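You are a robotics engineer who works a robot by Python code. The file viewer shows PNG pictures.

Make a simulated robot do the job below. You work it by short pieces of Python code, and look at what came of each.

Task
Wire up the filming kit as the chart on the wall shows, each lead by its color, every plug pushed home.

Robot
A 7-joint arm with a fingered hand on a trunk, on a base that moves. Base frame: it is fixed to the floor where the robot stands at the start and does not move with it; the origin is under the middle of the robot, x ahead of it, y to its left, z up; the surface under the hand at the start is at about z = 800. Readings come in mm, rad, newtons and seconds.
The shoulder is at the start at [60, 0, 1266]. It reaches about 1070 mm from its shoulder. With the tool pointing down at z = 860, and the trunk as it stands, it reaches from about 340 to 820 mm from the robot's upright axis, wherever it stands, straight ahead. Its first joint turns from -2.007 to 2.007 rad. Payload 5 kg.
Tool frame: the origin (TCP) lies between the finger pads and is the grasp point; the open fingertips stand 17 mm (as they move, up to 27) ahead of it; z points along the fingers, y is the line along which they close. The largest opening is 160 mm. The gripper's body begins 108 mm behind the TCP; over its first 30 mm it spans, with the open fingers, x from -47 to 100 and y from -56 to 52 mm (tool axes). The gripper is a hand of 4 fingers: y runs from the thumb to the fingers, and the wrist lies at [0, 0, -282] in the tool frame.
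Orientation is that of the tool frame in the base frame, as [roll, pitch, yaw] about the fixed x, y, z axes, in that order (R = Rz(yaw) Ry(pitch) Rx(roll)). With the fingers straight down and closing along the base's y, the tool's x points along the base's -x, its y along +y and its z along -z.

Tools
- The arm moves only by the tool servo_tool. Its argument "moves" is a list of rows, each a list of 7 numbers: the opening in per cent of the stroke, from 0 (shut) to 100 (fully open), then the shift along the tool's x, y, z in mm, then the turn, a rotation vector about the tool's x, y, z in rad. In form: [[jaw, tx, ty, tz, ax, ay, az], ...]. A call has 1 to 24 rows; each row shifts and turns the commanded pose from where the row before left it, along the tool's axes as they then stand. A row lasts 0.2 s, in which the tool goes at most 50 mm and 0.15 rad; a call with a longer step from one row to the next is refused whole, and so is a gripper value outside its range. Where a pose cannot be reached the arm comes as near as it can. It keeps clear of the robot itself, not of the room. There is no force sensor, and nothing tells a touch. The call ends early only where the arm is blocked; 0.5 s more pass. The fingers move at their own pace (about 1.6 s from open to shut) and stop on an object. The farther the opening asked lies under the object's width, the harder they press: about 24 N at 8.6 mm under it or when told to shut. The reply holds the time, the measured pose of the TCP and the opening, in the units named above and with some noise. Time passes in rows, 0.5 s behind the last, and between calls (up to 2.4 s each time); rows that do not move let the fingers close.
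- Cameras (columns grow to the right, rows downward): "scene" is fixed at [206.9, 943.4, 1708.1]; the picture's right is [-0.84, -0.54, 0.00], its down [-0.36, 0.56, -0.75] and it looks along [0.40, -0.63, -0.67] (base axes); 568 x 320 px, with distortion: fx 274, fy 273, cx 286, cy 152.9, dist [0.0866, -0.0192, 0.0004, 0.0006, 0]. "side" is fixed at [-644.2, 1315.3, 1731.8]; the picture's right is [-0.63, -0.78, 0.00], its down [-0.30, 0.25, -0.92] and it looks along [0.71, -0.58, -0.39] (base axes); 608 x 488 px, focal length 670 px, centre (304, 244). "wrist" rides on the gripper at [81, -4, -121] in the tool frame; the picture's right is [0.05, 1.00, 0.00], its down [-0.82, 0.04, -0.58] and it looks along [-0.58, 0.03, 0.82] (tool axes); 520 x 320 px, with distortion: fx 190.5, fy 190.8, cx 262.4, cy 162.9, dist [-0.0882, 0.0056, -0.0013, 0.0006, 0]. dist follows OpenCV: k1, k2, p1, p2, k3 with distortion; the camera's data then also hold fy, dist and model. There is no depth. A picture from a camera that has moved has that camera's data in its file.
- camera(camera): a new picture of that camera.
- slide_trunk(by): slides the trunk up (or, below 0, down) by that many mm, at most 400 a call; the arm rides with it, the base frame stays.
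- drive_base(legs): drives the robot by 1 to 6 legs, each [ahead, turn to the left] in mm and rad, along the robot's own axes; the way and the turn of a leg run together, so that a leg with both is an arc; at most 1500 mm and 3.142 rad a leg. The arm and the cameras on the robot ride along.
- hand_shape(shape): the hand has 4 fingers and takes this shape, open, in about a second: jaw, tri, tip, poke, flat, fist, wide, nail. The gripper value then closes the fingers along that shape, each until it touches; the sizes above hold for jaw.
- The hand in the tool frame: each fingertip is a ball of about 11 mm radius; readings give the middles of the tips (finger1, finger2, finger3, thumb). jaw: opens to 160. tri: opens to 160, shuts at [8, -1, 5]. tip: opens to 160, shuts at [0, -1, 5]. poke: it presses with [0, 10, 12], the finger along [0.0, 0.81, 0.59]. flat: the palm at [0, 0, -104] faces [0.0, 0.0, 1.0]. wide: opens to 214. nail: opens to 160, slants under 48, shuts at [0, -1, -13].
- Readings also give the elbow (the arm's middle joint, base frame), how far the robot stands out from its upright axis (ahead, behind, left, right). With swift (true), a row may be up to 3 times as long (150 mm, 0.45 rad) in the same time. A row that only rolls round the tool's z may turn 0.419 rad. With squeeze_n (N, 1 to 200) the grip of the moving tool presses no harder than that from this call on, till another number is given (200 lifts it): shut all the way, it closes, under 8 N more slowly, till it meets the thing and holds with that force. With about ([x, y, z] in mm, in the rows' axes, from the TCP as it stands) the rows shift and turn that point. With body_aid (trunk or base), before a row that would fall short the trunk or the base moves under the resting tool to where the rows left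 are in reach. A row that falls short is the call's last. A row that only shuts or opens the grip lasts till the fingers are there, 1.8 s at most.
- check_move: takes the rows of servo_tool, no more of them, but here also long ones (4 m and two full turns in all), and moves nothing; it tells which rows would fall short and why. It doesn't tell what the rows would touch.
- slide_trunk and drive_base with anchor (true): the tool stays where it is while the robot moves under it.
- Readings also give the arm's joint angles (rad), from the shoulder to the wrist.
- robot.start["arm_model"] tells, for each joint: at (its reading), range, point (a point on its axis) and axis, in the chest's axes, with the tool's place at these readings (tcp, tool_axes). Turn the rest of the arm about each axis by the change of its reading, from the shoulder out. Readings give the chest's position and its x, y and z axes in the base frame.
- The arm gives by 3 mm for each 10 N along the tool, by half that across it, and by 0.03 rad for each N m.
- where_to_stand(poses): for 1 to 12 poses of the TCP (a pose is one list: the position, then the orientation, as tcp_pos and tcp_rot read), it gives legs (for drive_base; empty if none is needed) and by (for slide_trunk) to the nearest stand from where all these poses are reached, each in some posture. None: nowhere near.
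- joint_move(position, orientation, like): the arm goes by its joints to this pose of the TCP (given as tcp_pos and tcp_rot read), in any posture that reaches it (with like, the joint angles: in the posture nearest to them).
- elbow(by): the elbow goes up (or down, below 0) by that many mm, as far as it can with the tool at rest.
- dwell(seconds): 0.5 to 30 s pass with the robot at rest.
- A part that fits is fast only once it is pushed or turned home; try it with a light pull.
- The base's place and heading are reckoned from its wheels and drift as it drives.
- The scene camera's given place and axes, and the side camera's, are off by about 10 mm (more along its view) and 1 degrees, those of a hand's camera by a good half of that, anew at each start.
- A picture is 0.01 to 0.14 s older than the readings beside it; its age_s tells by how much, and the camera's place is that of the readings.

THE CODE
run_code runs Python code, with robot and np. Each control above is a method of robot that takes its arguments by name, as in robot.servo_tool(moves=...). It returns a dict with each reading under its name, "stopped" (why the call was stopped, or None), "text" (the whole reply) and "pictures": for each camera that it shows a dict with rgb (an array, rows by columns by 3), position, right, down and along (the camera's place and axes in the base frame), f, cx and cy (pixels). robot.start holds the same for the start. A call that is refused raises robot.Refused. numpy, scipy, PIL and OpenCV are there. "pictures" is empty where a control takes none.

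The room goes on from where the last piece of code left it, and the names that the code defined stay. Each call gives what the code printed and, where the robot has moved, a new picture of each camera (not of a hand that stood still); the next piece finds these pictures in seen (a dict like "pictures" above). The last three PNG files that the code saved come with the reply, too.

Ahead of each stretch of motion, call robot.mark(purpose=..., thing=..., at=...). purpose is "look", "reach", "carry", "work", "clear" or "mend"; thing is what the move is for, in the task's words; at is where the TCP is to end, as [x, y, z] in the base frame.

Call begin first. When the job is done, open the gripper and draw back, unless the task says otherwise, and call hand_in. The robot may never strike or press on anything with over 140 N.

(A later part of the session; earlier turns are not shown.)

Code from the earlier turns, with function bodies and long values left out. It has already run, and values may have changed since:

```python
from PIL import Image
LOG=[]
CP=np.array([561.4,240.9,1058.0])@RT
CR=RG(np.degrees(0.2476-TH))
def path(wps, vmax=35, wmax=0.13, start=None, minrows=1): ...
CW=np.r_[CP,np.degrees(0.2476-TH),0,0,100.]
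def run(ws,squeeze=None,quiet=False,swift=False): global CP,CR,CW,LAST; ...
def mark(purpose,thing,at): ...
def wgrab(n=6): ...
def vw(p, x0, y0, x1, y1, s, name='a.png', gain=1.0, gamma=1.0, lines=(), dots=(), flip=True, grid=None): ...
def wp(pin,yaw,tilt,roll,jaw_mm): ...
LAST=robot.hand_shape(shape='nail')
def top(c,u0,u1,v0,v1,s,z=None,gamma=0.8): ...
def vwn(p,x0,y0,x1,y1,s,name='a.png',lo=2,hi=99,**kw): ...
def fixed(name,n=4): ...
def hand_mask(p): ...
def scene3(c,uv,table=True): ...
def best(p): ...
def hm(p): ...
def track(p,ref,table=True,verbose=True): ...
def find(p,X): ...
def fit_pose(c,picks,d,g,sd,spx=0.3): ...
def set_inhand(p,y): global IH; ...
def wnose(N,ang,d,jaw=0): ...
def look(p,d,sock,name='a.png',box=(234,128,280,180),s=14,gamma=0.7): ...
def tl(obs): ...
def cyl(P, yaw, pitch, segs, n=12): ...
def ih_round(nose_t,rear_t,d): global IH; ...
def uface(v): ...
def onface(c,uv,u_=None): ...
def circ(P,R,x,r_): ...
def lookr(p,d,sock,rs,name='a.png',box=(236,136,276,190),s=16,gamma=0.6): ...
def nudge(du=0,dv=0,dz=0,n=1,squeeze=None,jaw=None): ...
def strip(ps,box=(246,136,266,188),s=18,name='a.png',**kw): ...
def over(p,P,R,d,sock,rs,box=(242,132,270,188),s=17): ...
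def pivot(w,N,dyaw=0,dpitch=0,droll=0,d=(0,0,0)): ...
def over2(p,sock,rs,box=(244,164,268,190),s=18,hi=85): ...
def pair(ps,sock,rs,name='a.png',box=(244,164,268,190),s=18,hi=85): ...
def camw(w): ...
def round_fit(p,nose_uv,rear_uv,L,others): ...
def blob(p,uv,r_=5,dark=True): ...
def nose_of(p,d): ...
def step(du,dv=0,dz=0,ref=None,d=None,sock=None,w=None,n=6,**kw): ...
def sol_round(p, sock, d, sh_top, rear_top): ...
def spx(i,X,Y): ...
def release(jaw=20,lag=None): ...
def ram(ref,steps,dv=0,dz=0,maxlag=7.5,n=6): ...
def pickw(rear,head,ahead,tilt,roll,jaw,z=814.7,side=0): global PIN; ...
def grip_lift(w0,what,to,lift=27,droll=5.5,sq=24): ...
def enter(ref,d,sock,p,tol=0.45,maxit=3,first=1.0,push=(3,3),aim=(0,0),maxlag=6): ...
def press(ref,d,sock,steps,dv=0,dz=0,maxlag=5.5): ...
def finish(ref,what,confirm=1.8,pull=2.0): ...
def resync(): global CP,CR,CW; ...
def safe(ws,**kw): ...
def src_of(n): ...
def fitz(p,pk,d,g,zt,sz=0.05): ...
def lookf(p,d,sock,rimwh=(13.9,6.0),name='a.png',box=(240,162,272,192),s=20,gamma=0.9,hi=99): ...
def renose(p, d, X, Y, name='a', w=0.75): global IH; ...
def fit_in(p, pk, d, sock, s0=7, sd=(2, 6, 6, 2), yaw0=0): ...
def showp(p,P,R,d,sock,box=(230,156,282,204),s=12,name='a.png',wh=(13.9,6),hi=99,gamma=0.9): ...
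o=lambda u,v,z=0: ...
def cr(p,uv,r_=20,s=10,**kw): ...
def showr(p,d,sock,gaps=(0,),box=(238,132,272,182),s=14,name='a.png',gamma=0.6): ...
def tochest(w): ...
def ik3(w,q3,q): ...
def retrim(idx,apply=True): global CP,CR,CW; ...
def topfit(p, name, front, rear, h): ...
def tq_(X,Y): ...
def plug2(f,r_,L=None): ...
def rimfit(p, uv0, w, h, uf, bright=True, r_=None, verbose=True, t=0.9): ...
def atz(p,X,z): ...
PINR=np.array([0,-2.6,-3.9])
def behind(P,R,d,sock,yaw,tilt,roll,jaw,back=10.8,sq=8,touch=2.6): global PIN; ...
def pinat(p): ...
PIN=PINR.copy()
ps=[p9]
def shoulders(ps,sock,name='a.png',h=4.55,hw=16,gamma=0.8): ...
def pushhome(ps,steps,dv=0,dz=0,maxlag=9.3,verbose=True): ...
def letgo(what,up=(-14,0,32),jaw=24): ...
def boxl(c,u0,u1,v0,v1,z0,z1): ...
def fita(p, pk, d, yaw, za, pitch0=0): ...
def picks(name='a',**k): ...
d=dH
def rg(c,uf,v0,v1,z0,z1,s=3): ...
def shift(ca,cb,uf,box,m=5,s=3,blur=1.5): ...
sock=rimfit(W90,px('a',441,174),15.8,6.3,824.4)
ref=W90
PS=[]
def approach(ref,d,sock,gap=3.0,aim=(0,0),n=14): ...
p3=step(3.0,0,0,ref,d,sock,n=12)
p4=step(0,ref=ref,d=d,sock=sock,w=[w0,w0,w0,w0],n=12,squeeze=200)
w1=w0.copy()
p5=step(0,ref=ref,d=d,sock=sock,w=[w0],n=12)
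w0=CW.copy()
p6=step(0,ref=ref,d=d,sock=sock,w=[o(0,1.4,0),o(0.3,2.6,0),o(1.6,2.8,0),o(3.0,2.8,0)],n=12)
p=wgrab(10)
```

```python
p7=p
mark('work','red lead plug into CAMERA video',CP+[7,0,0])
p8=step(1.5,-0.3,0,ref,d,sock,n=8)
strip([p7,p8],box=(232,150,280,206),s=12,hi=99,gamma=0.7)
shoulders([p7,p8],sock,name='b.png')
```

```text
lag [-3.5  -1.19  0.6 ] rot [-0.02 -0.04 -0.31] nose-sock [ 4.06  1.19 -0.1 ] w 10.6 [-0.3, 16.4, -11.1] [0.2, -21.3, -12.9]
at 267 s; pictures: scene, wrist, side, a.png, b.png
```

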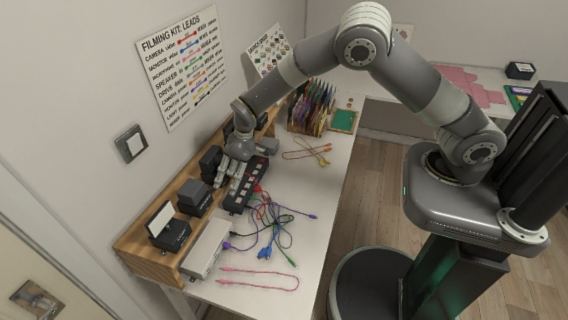

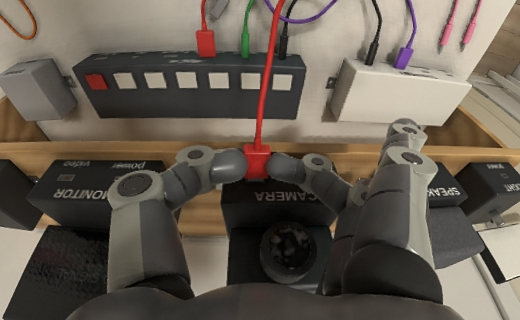

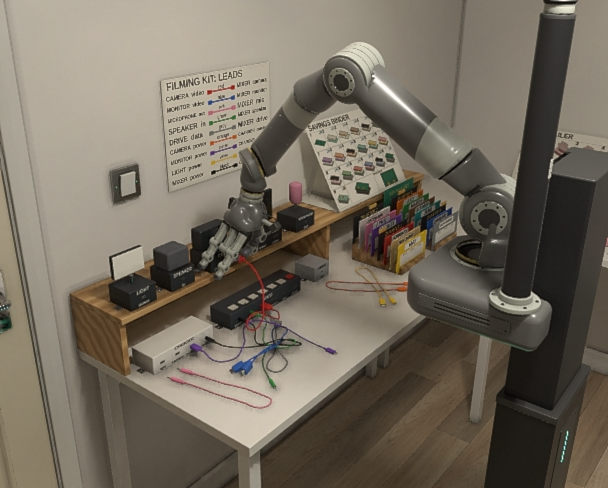

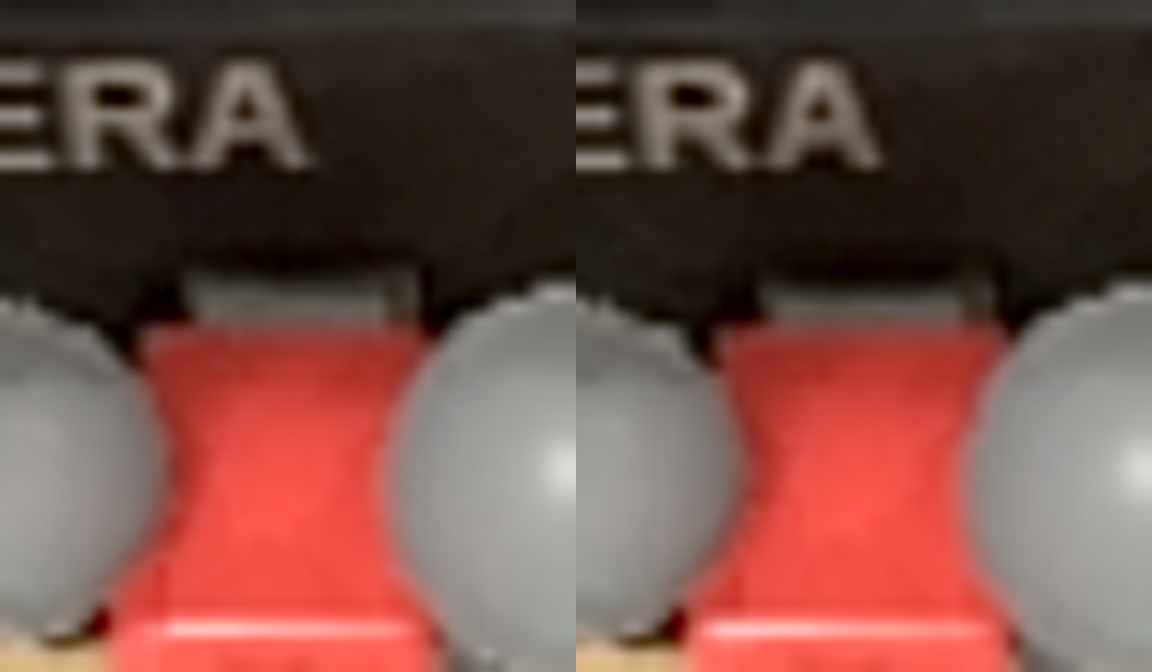

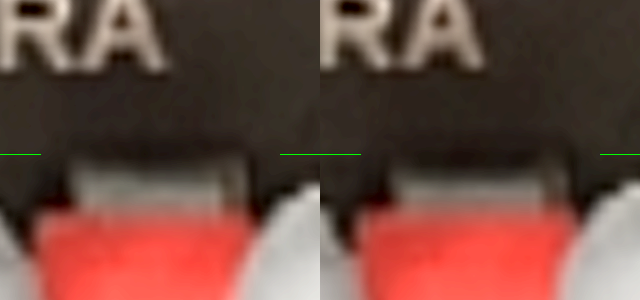

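```python
p9=step(1.6,-0.3,0,ref,d,sock,n=8)
strip([p8,p9],box=(232,150,280,216),s=12,hi=99,gamma=0.7)
shoulders([p8,p9],sock,name='b.png')
```

```text
lag [-3.89 -0.97  0.7 ] rot [ 0.01 -0.04 -0.27] nose-sock [5.28 1.13 0.  ] w 10.6 [-0.3, 16.4, -11.1] [0.2, -21.3, -12.9]
at 268 s; pictures: scene, wrist, side, a.png, b.png
```

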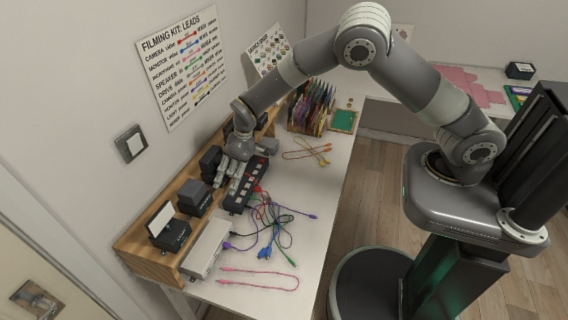

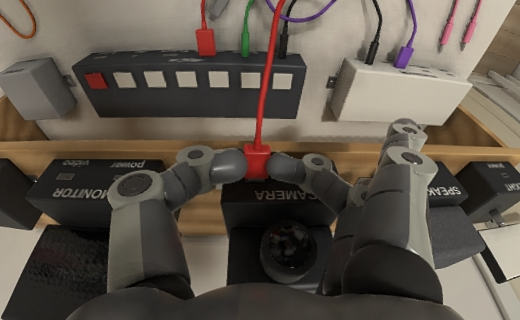

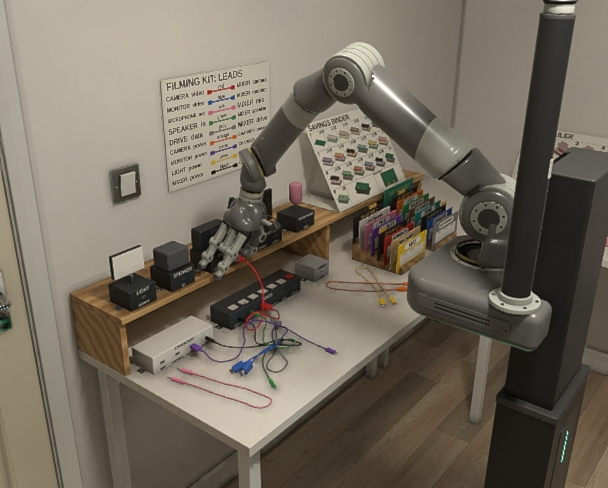

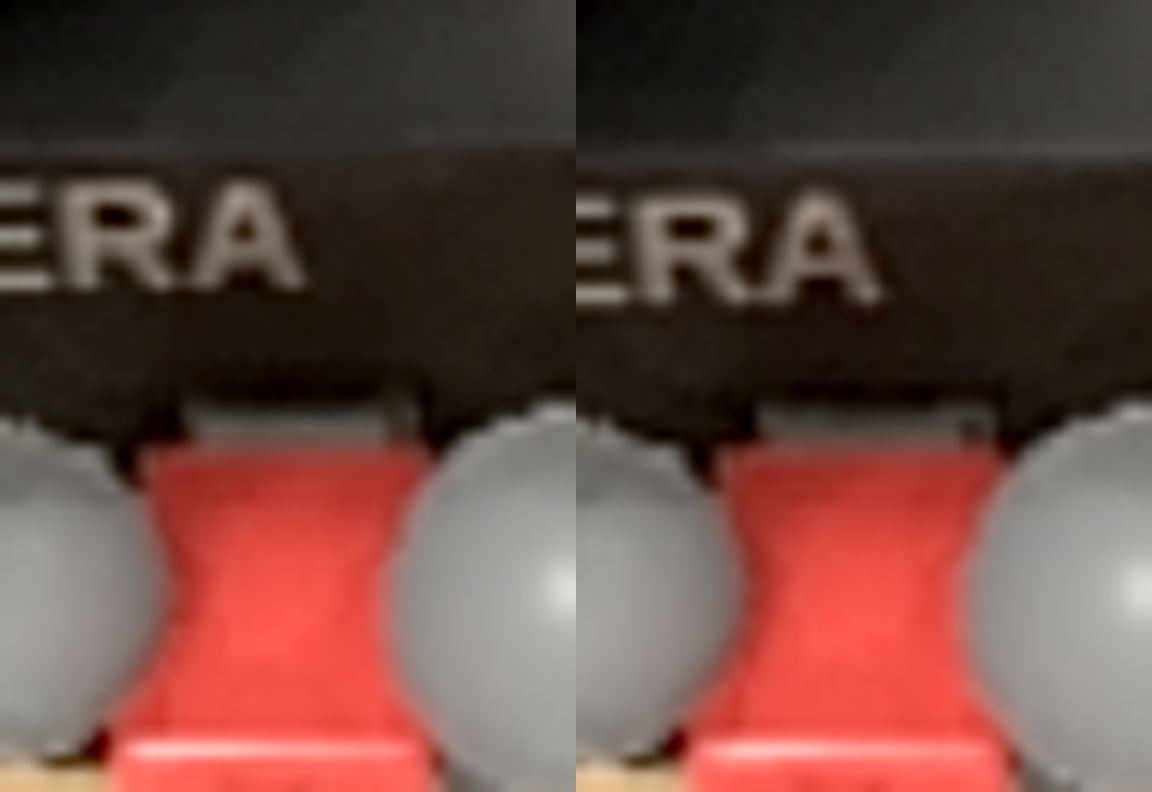

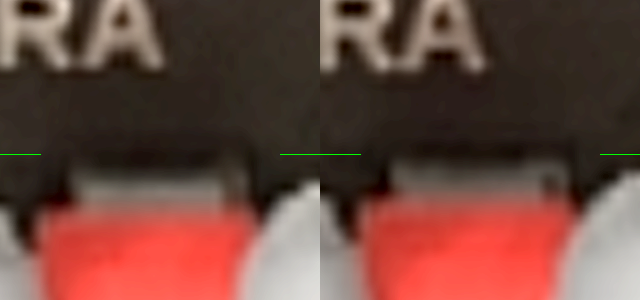

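```python
p10=step(3,0,0,ref,d,sock,n=8)
strip([p9,p10],box=(232,140,280,206),s=12,hi=99,gamma=0.7)
shoulders([p9,p10],sock,name='b.png')
```

```text
lag [-5.43 -0.91  0.71] rot [ 0.02  0.06 -0.31] nose-sock [ 6.74  1.17 -0.04] w 10.6 [-0.3, 16.4, -11.1] [0.2, -21.3, -12.9]
at 268 s; pictures: scene, wrist, side, a.png, b.png
```

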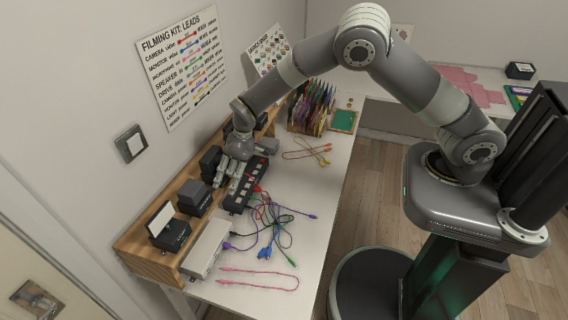

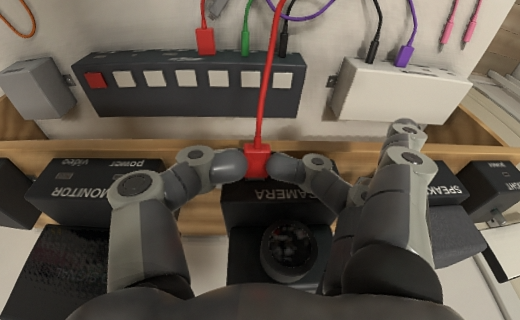

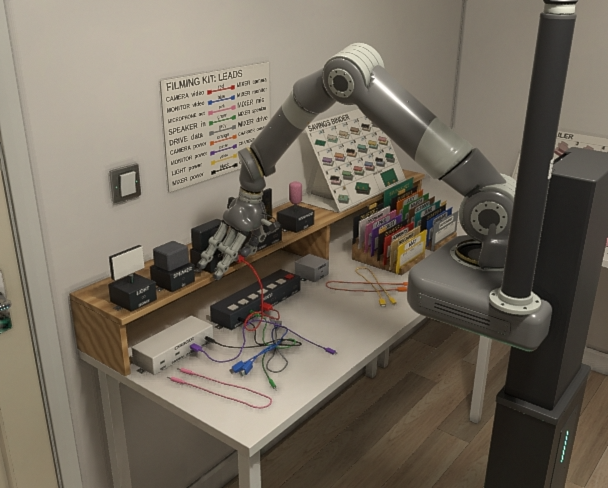

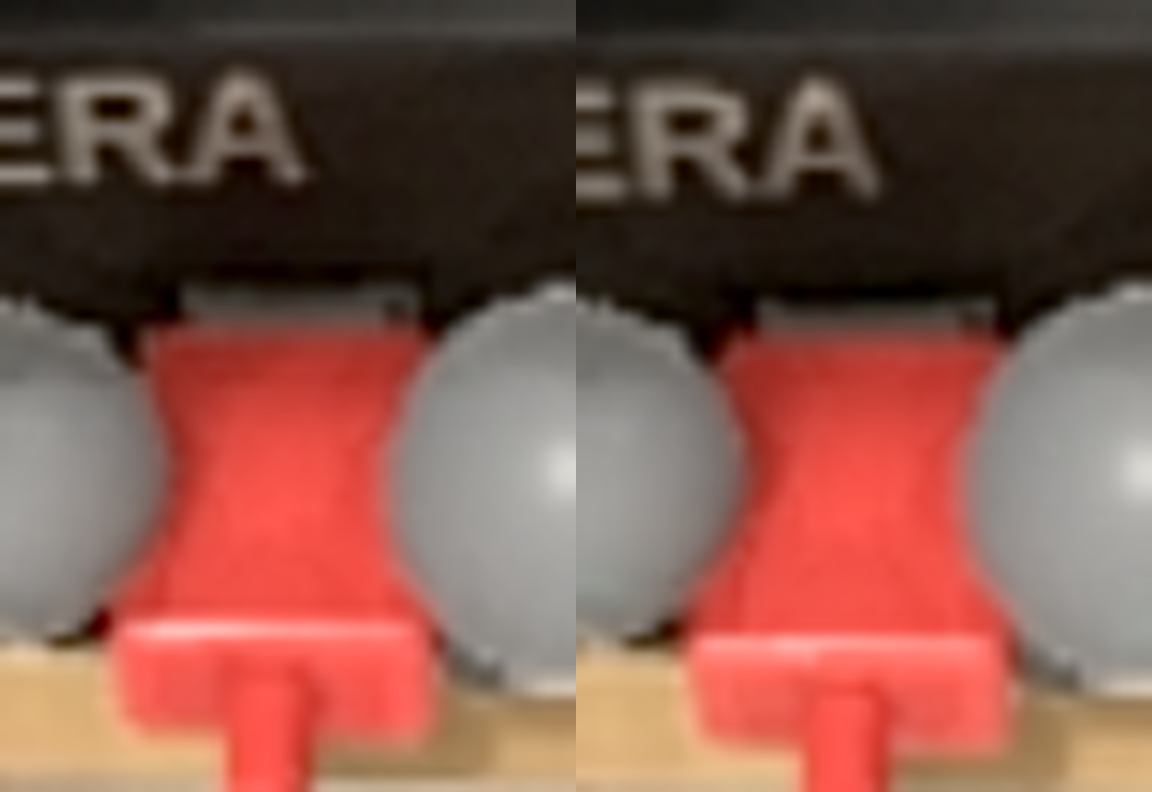

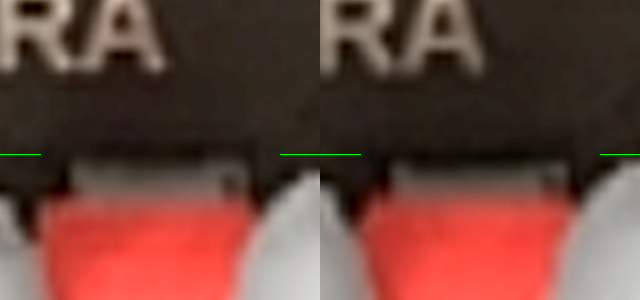

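```python
def unload_open(jaw,base=(0.6,0,0.5)):
    lag=PS[-1]['TP']-PS[-1]['CP']-np.array(base); w0=CW+np.r_[lag,0,0,0,0]; w1=w0.copy(); w1[6]=jaw/1.6
    run([(CW+w0)/2,w0,w1],squeeze=200,quiet=True); p=wgrab(10); track(p,ref); PS.append(p); return p
mark('work','red lead plug into CAMERA video',CP+[-15,0,0])
p11=unload_open(29)
vwn(p11,228,140,284,204,14,'a.png',gamma=0.8)
c=best(p11); print(c['position'],sock)
```

```text
track [-0.16  1.45  0.89] [ 0.03 -0.06  0.01] sd [0.06 0.07 0.05] n 46 8 res 0.06
[ 689.492  256.173 1091.253] [824.047 260.34  986.238]
at 270 s; pictures: scene, wrist, side, a.png
```

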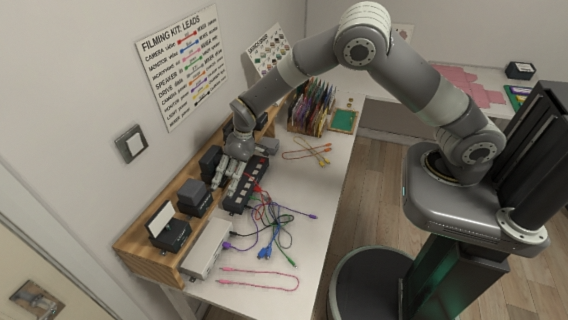

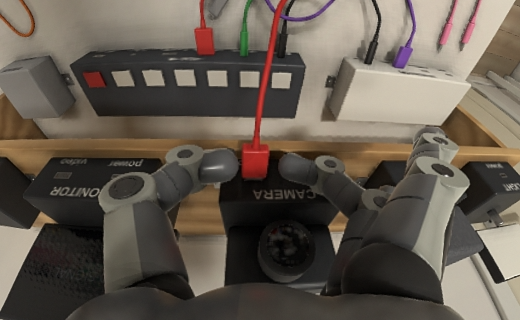

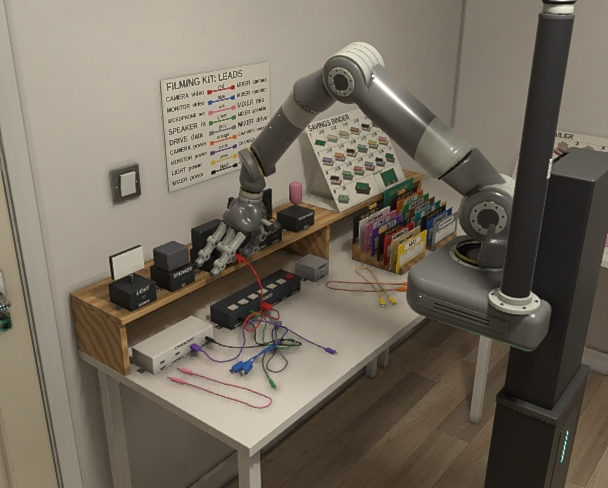

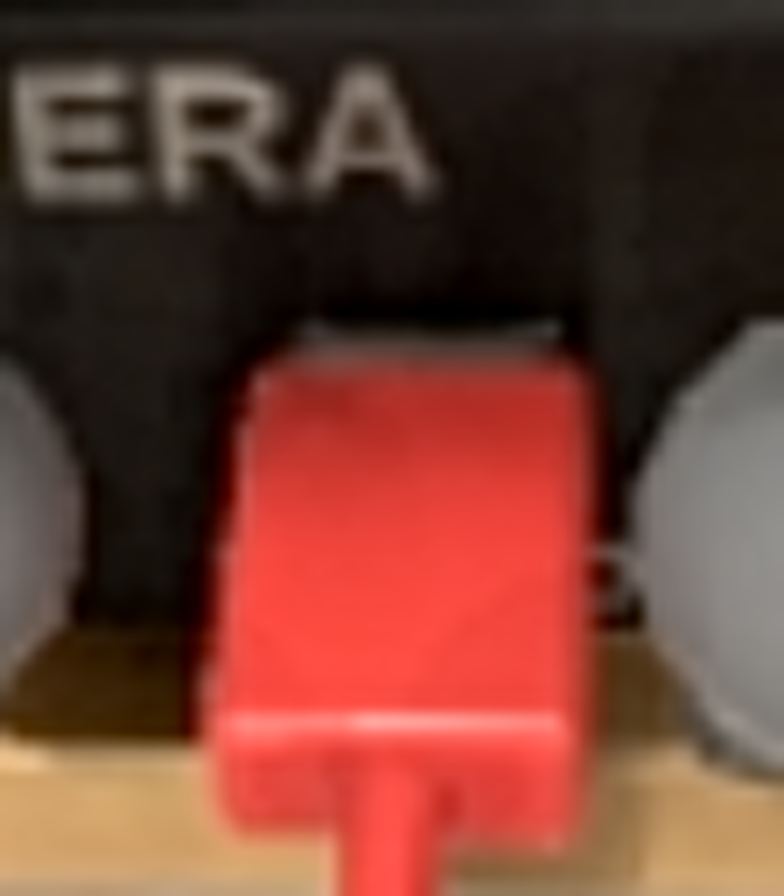

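```python
P,R=fit_in(p11,picks(flt=(246,366),frt=(594,362),rlt=(203,720),rrt=(590,722),rlb=(216,838),rrb=(584,846)),d,sock,s0=5.5)
showp(p11,P,R,d,sock,box=(228,140,284,204),s=12,wh=(15.8,6.3))
```

```text
gap 6.2 yaw -1.2 pitch 2.5 roll -1.3 [0.35 0.37 0.71] cost 10.5 rear [788.8 261.4 985.1]
at 270 s; pictures: a.png
```

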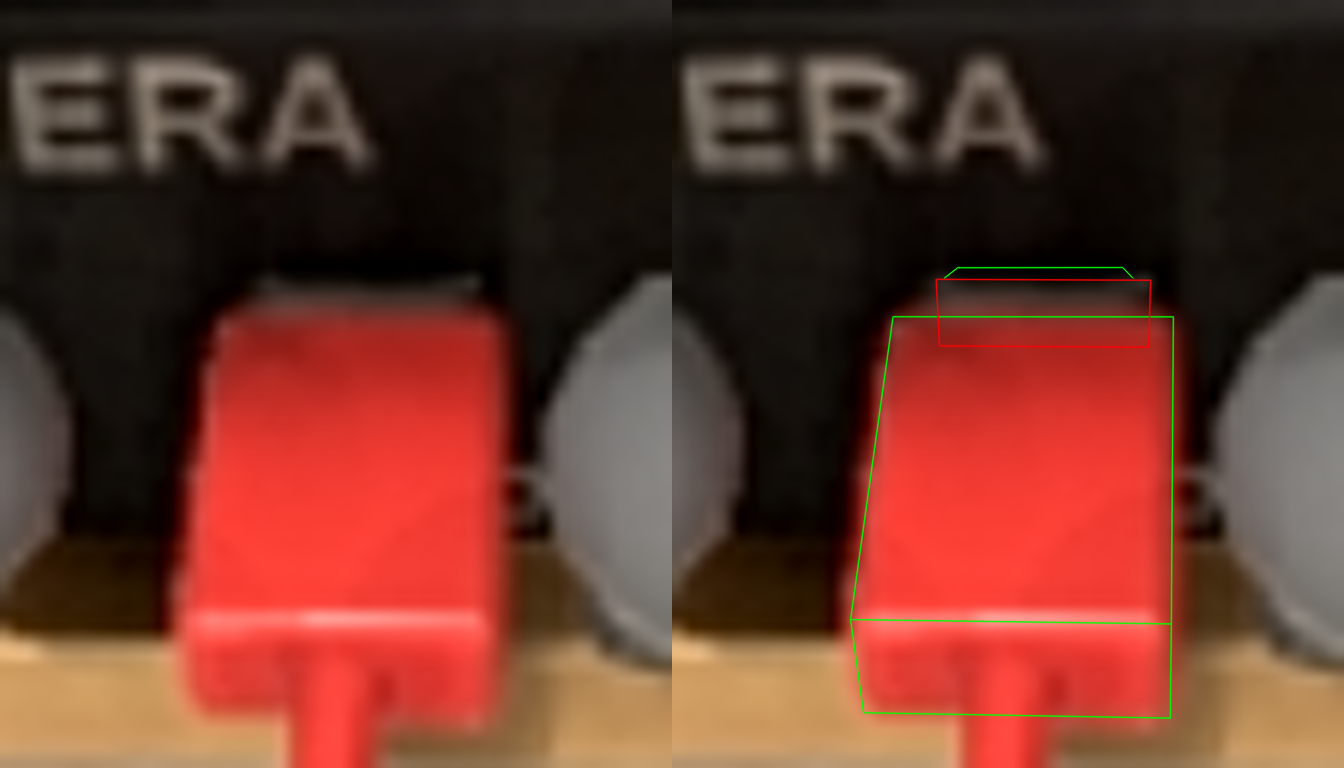

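```python
for i,q in enumerate(PS[-42:]): print(i,pinat(q),(q['TP']-q['CP']).round(1),q['CW'][3:].round(1),q['tips'][1],q['tips'][3])
```

```text
0 [789.69 260.3  987.64] [0.2 0.1 0.7] [ 0.2 11.9  3.6  0. ] [ -0.2  16.3 -11.4] [  0.8 -21.7 -13.6]
1 [793.91 259.96 986.79] [0.8 0.1 0.8] [ 0.2 11.9  3.6  0. ] [ -0.2  16.3 -11.4] [  0.8 -21.7 -13.6]
2 [795.61 260.16 986.56] [-0.5  0.3  0.5] [ 0.2 11.9  3.6  0. ] [ -0.2  16.3 -11.4] [  0.8 -21.7 -13.6]
3 [795.73 260.19 986.52] [-0.3  0.3  0.5] [ 0.2 11.9  3.6  0. ] [ -0.2  16.3 -11.4] [  0.8 -21.7 -13.6]
4 [795.79 260.13 986.58] [-0.3  0.2  0.6] [ 0.2 11.9  3.6  0. ] [ -0.2  16.3 -11.4] [  0.  -19.2 -14.5]
5 [796.61 261.27 986.67] [-2.4 -1.4  0.7] [ 0.2 11.9  3.6  0. ] [ -0.3  16.4 -11.1] [  0.2 -21.3 -12.9]
6 [797.05 261.21 986.61] [-3.5 -1.2  0.6] [ 0.2 11.9  3.6  0. ] [ -0.3  16.4 -11.1] [  0.2 -21.3 -12.9]
7 [798.27 261.13 986.71] [-3.9 -1.   0.7] [ 0.2 11.9  3.6  0. ] [ -0.3  16.4 -11.1] [  0.2 -21.3 -12.9]
8 [799.73 261.19 986.72] [-5.4 -0.9  0.7] [ 0.2 11.9  3.6  0. ] [ -0.3  16.4 -11.1] [  0.2 -21.3 -12.9]
9 [798.98 262.63 987.11] [-0.2  1.5  0.9] [ 0.2 11.9  3.6 18.1] [ -0.6  24.1 -10.1] [ -0.2 -28.3 -14.1]
at 270 s; pictures: none, as the robot has not moved
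```

```python
print(type(LOG),len(LOG)); print(LOG[-1] if not isinstance(LOG[-1],dict) else {k:(v if k!='pictures' else '') for k,v in LOG[-1].items()})
print(len(ps))
for i,q in enumerate(ps): print(i,pinat(q),(q['TP']-q['CP']).round(1),q['CW'][3:].round(1),q['tips'][1],q['tips'][3])
```

```text
<class 'list'> 192
(array([799.938, 264.018, 982.577,   0.193,  11.93 ,   3.574,  18.125]), array([799.046, 265.836, 981.7  ]), array([[-0.978, -0.003,  0.207],
       [ 0.01 ,  0.998,  0.062],
       [-0.207,  0.063, -0.976]]), [[30.4, 122.6, -14.2], [-0.6, 24.1, -10.1], [-30.1, 118.9, -10.1], [-0.2, -28.3, -14.1]], 28.9, [-0.284, 0.792, -0.323, 1.62, 0.321, 0.686, -2.04])
5
0 [728.22 197.82 822.05] [-1.7 -2.  -1.7] [ 3.5 10.  11.5  0. ] [  0.2   7.9 -10.9] [  0.1 -12.  -12.7]
1 [729.12 201.02 824.61] [-4.3 -0.8 -1.7] [ 3.5 10.  11.5  0. ] [  0.2   7.9 -10.9] [  0.1 -12.  -12.7]
2 [732.62 201.76 825.4 ] [-3.8 -0.1 -0.9] [ 3.5 10.  11.5  0. ] [  0.2   7.9 -10.9] [  0.1 -12.  -12.7]
3 [734.8  199.44 824.69] [-5.6 -0.9 -1.6] [ 3.5 10.  11.5  0. ] [  0.2   7.9 -10.9] [  0.1 -12.  -12.7]
4 [735.32 199.16 824.8 ] [-7.9 -1.2 -1.5] [ 3.5 10.  11.5  0. ] [  0.2   7.9 -10.9] [  0.1 -12.  -12.7]
at 270 s; pictures: none, as the robot has not moved
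```

```python
def behind2(P,R,d,sock,yaw,tilt,roll,jaw,off=(0,0,0),back=11.2,sq=8,touch=2.6,under=4.0,tz=-1.0,tv=0):
    global PIN
    PIN=PINR.copy(); off=np.array(off,float); ax=R[:,0]; rear=P-ax*d[0]; now=CP+CR@PIN; s0=(now-rear)@ax
    n0=rear-ax*back-[0,0,under]
    wa=wp(rear+ax*s0*0.3-[0,0,under*0.3]-off,*(CW[3:6]*0.7+0.3*np.array([yaw,tilt,roll])),jaw); wb=wp(n0-off,yaw,tilt,roll,jaw); wc=wb.copy(); wc[6]=0
    run(path([wa,wb],vmax=7)+[wc],squeeze=sq,quiet=True)
    tgt=np.array([rear[0]-back+touch,sock[1]+tv,sock[2]+tz])
    ws=[wp(n0+(tgt-n0)*np.array([a,b,b])-off,yaw,tilt,roll,0) for a,b in ((0.6,0.3),(1,1))]
    run(ws,quiet=True)
    p=wgrab(8); track(p,ref); PS.append(p); print('pin',pinat(p),'lag',(p['TP']-p['CP']).round(1),p['tips']); return p
p12=behind2(P,R,d,sock,0.5,11,4,29,off=(0,0.9,0.7))
vwn(p12,222,130,290,210,11,'a.png',gamma=0.8); shoulders([p11,p12],sock,name='b.png')
```

```text
track [-2.44  0.95  0.13] [ 0.01  0.14 -0.06] sd [0.06 0.07 0.06] n 49 12 res 0.09
pin [777.8  260.39 984.67] lag [-2.4  0.9  0.1] [[ 30.3 102.6   0.8]
 [ -0.6   7.3 -10.6]
 [-30.6 102.9   0.5]
 [ -0.3 -13.3 -13.1]]
at 274 s; pictures: scene, wrist, side, a.png, b.png
```

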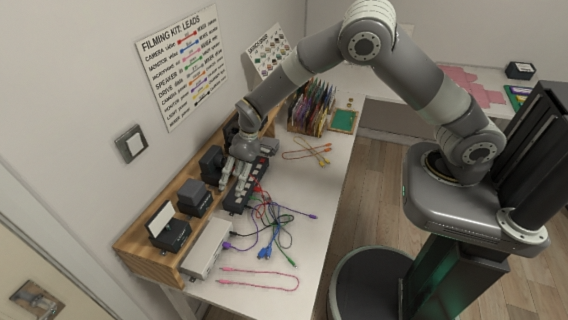

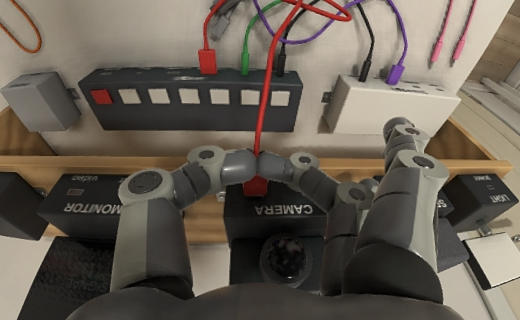

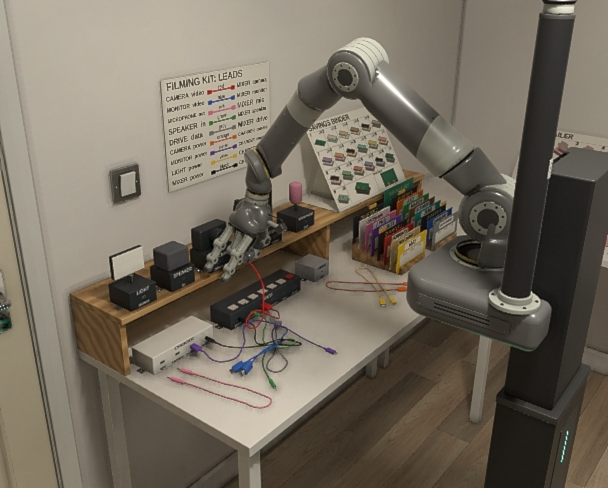

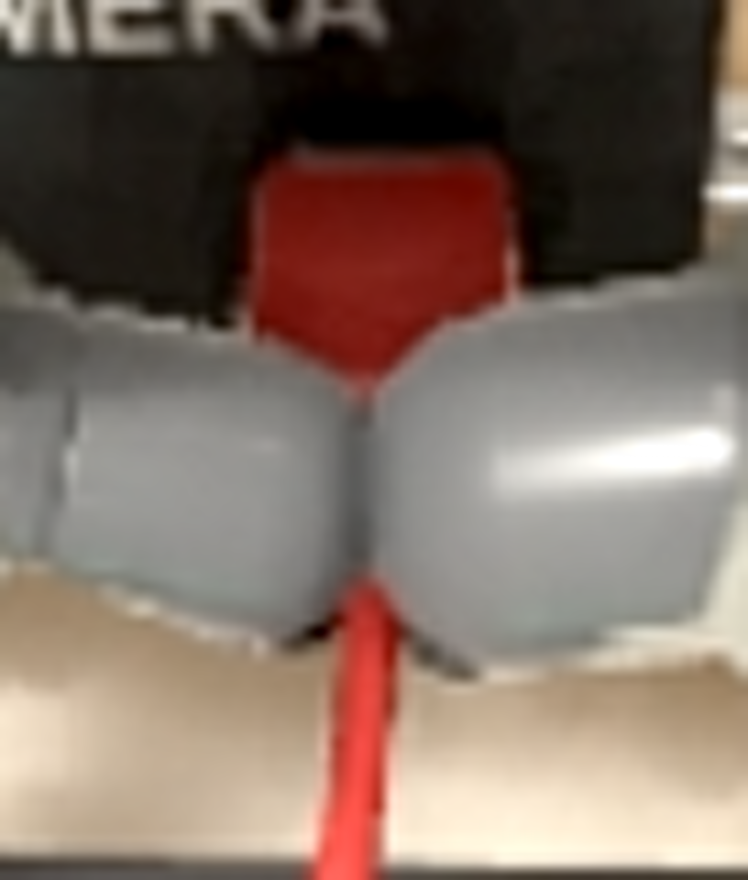

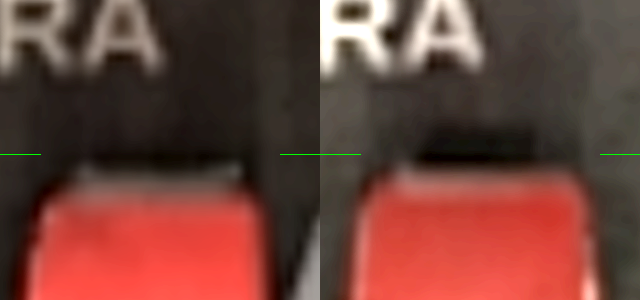

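```python
ps=[p12]
mark('work','red lead plug into CAMERA video',CP+[9,0,0])
pushhome(ps,[4.5,3.5],maxlag=7.5)
shoulders(ps,sock,name='b.png')
```

```text
pin [781.14 260.5  984.33] lag [-3.6  1.1 -0.2] raw [-3.7  0.1 -1.1] rot [-0.03  0.12 -0.07]
pin [782.36 260.52 983.87] lag [-5.9  1.1 -0.7] raw [-5.5  1.6 -2.3] rot [-0.01  0.14 -0.05]
at 276 s; pictures: scene, wrist, side, b.png
```

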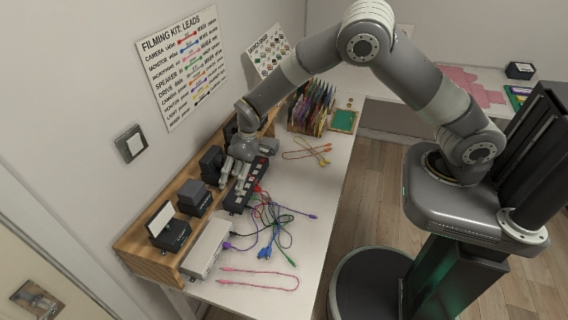

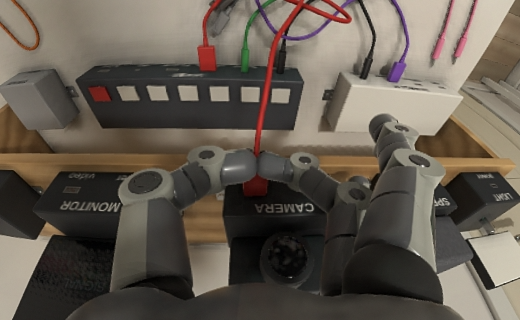

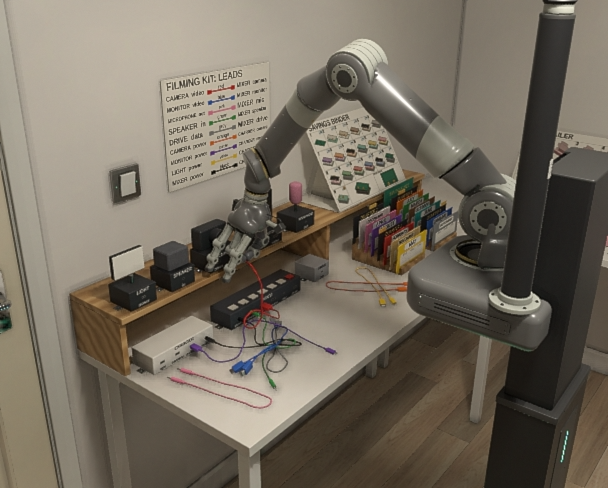

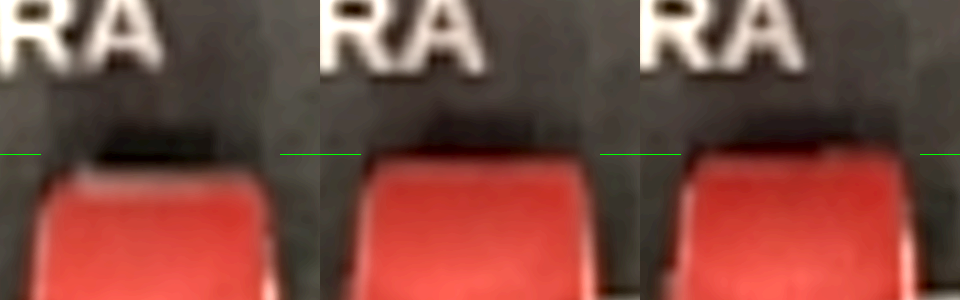

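```python
pushhome(ps,[2.0],dz=1.8,maxlag=9)
shoulders(ps[1:],sock,name='b.png')
```

```text
pin [782.97 260.91 985.52] lag [-7.3  1.5 -0.8] raw [-6.4  0.5 -2.1] rot [ 0.03  0.28 -0.09]
at 276 s; pictures: scene, wrist, side, b.png
```

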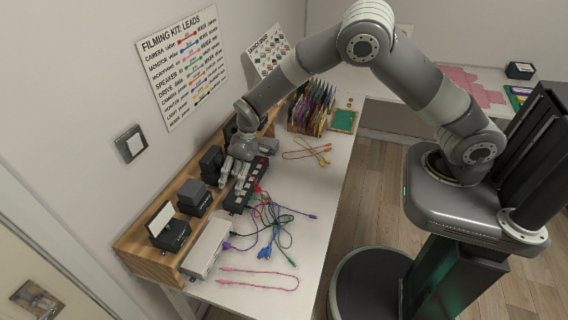

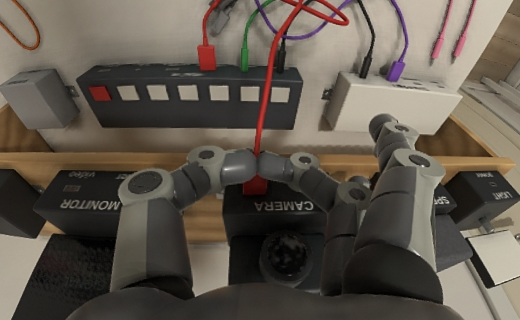

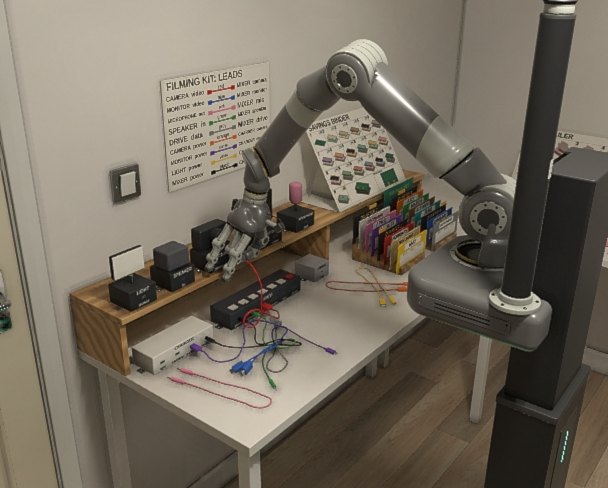

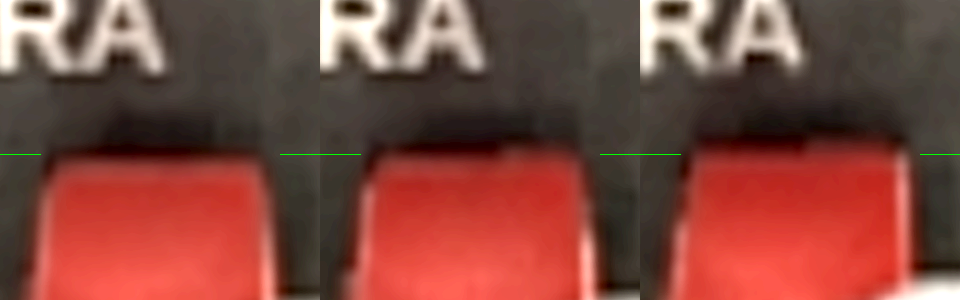

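```python
wup=letgo('red lead plug in CAMERA video',up=(-30,0,40),jaw=26)
p13=wgrab(12); track(p13,ref)
vwn(p13,228,150,284,214,14,'a.png',gamma=0.8); shoulders([ps[-1],p13],sock,name='b.png')
```

```text
track [0.06 0.54 1.85] [-0.02 -0.12 -0.03] sd [0.06 0.07 0.05] n 50 11 res 0.09
at 278 s; pictures: scene, wrist, side, a.png, b.png
```

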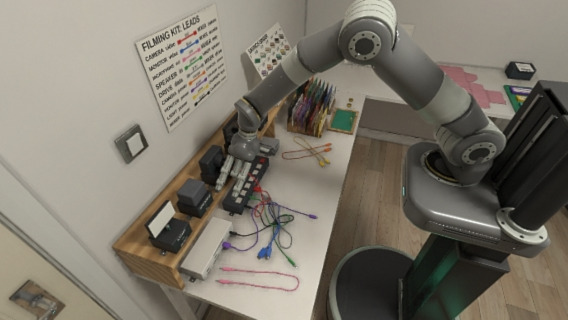

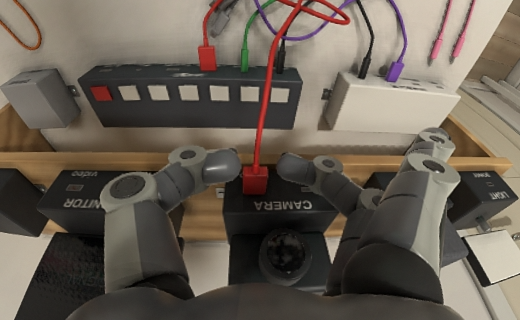

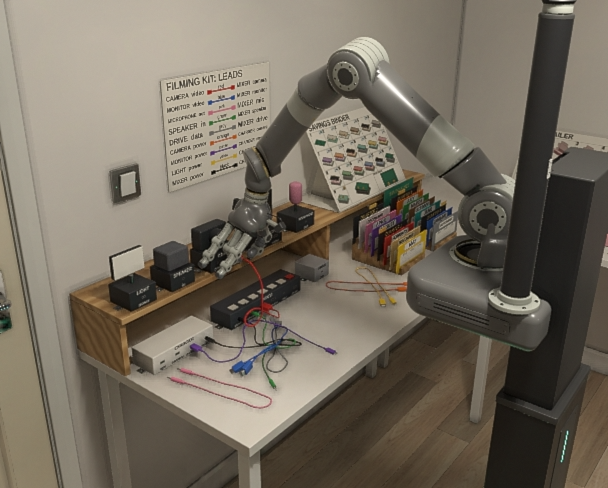

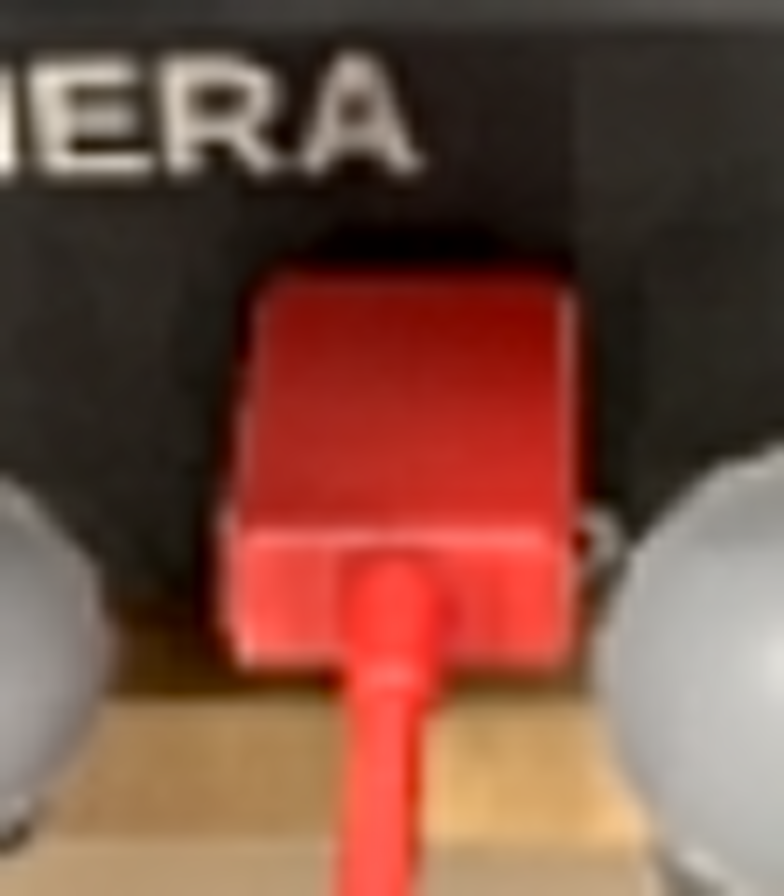

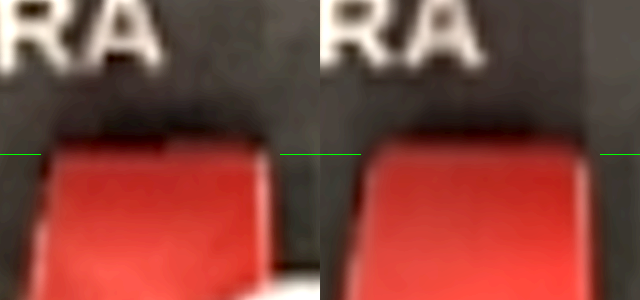

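```python
P,R=fit_in(p13,picks(flt=(256,274),frt=(580,274),rlt=(220,534),rrt=(578,536),rlb=(228,666),rrb=(574,668)),d,sock,s0=0.5)
cs=fixed('scene',8); cd=fixed('side',8)
Image.fromarray(top(cs,420,800,60,640,2.2)).save('a.png')
vw(cd,140,250,360,420,6,'b.png',flip=False,gamma=0.8)
vw(cs,200,170,340,310,8,'c.png',flip=False,gamma=0.8)
```

```text
gap 0.2 yaw -0.4 pitch -1.8 roll -0.1 [0.05 0.45 1.35] cost 14.7 rear [794.8 260.6 987.6]
at 278 s; pictures: a.png, b.png, c.png
```

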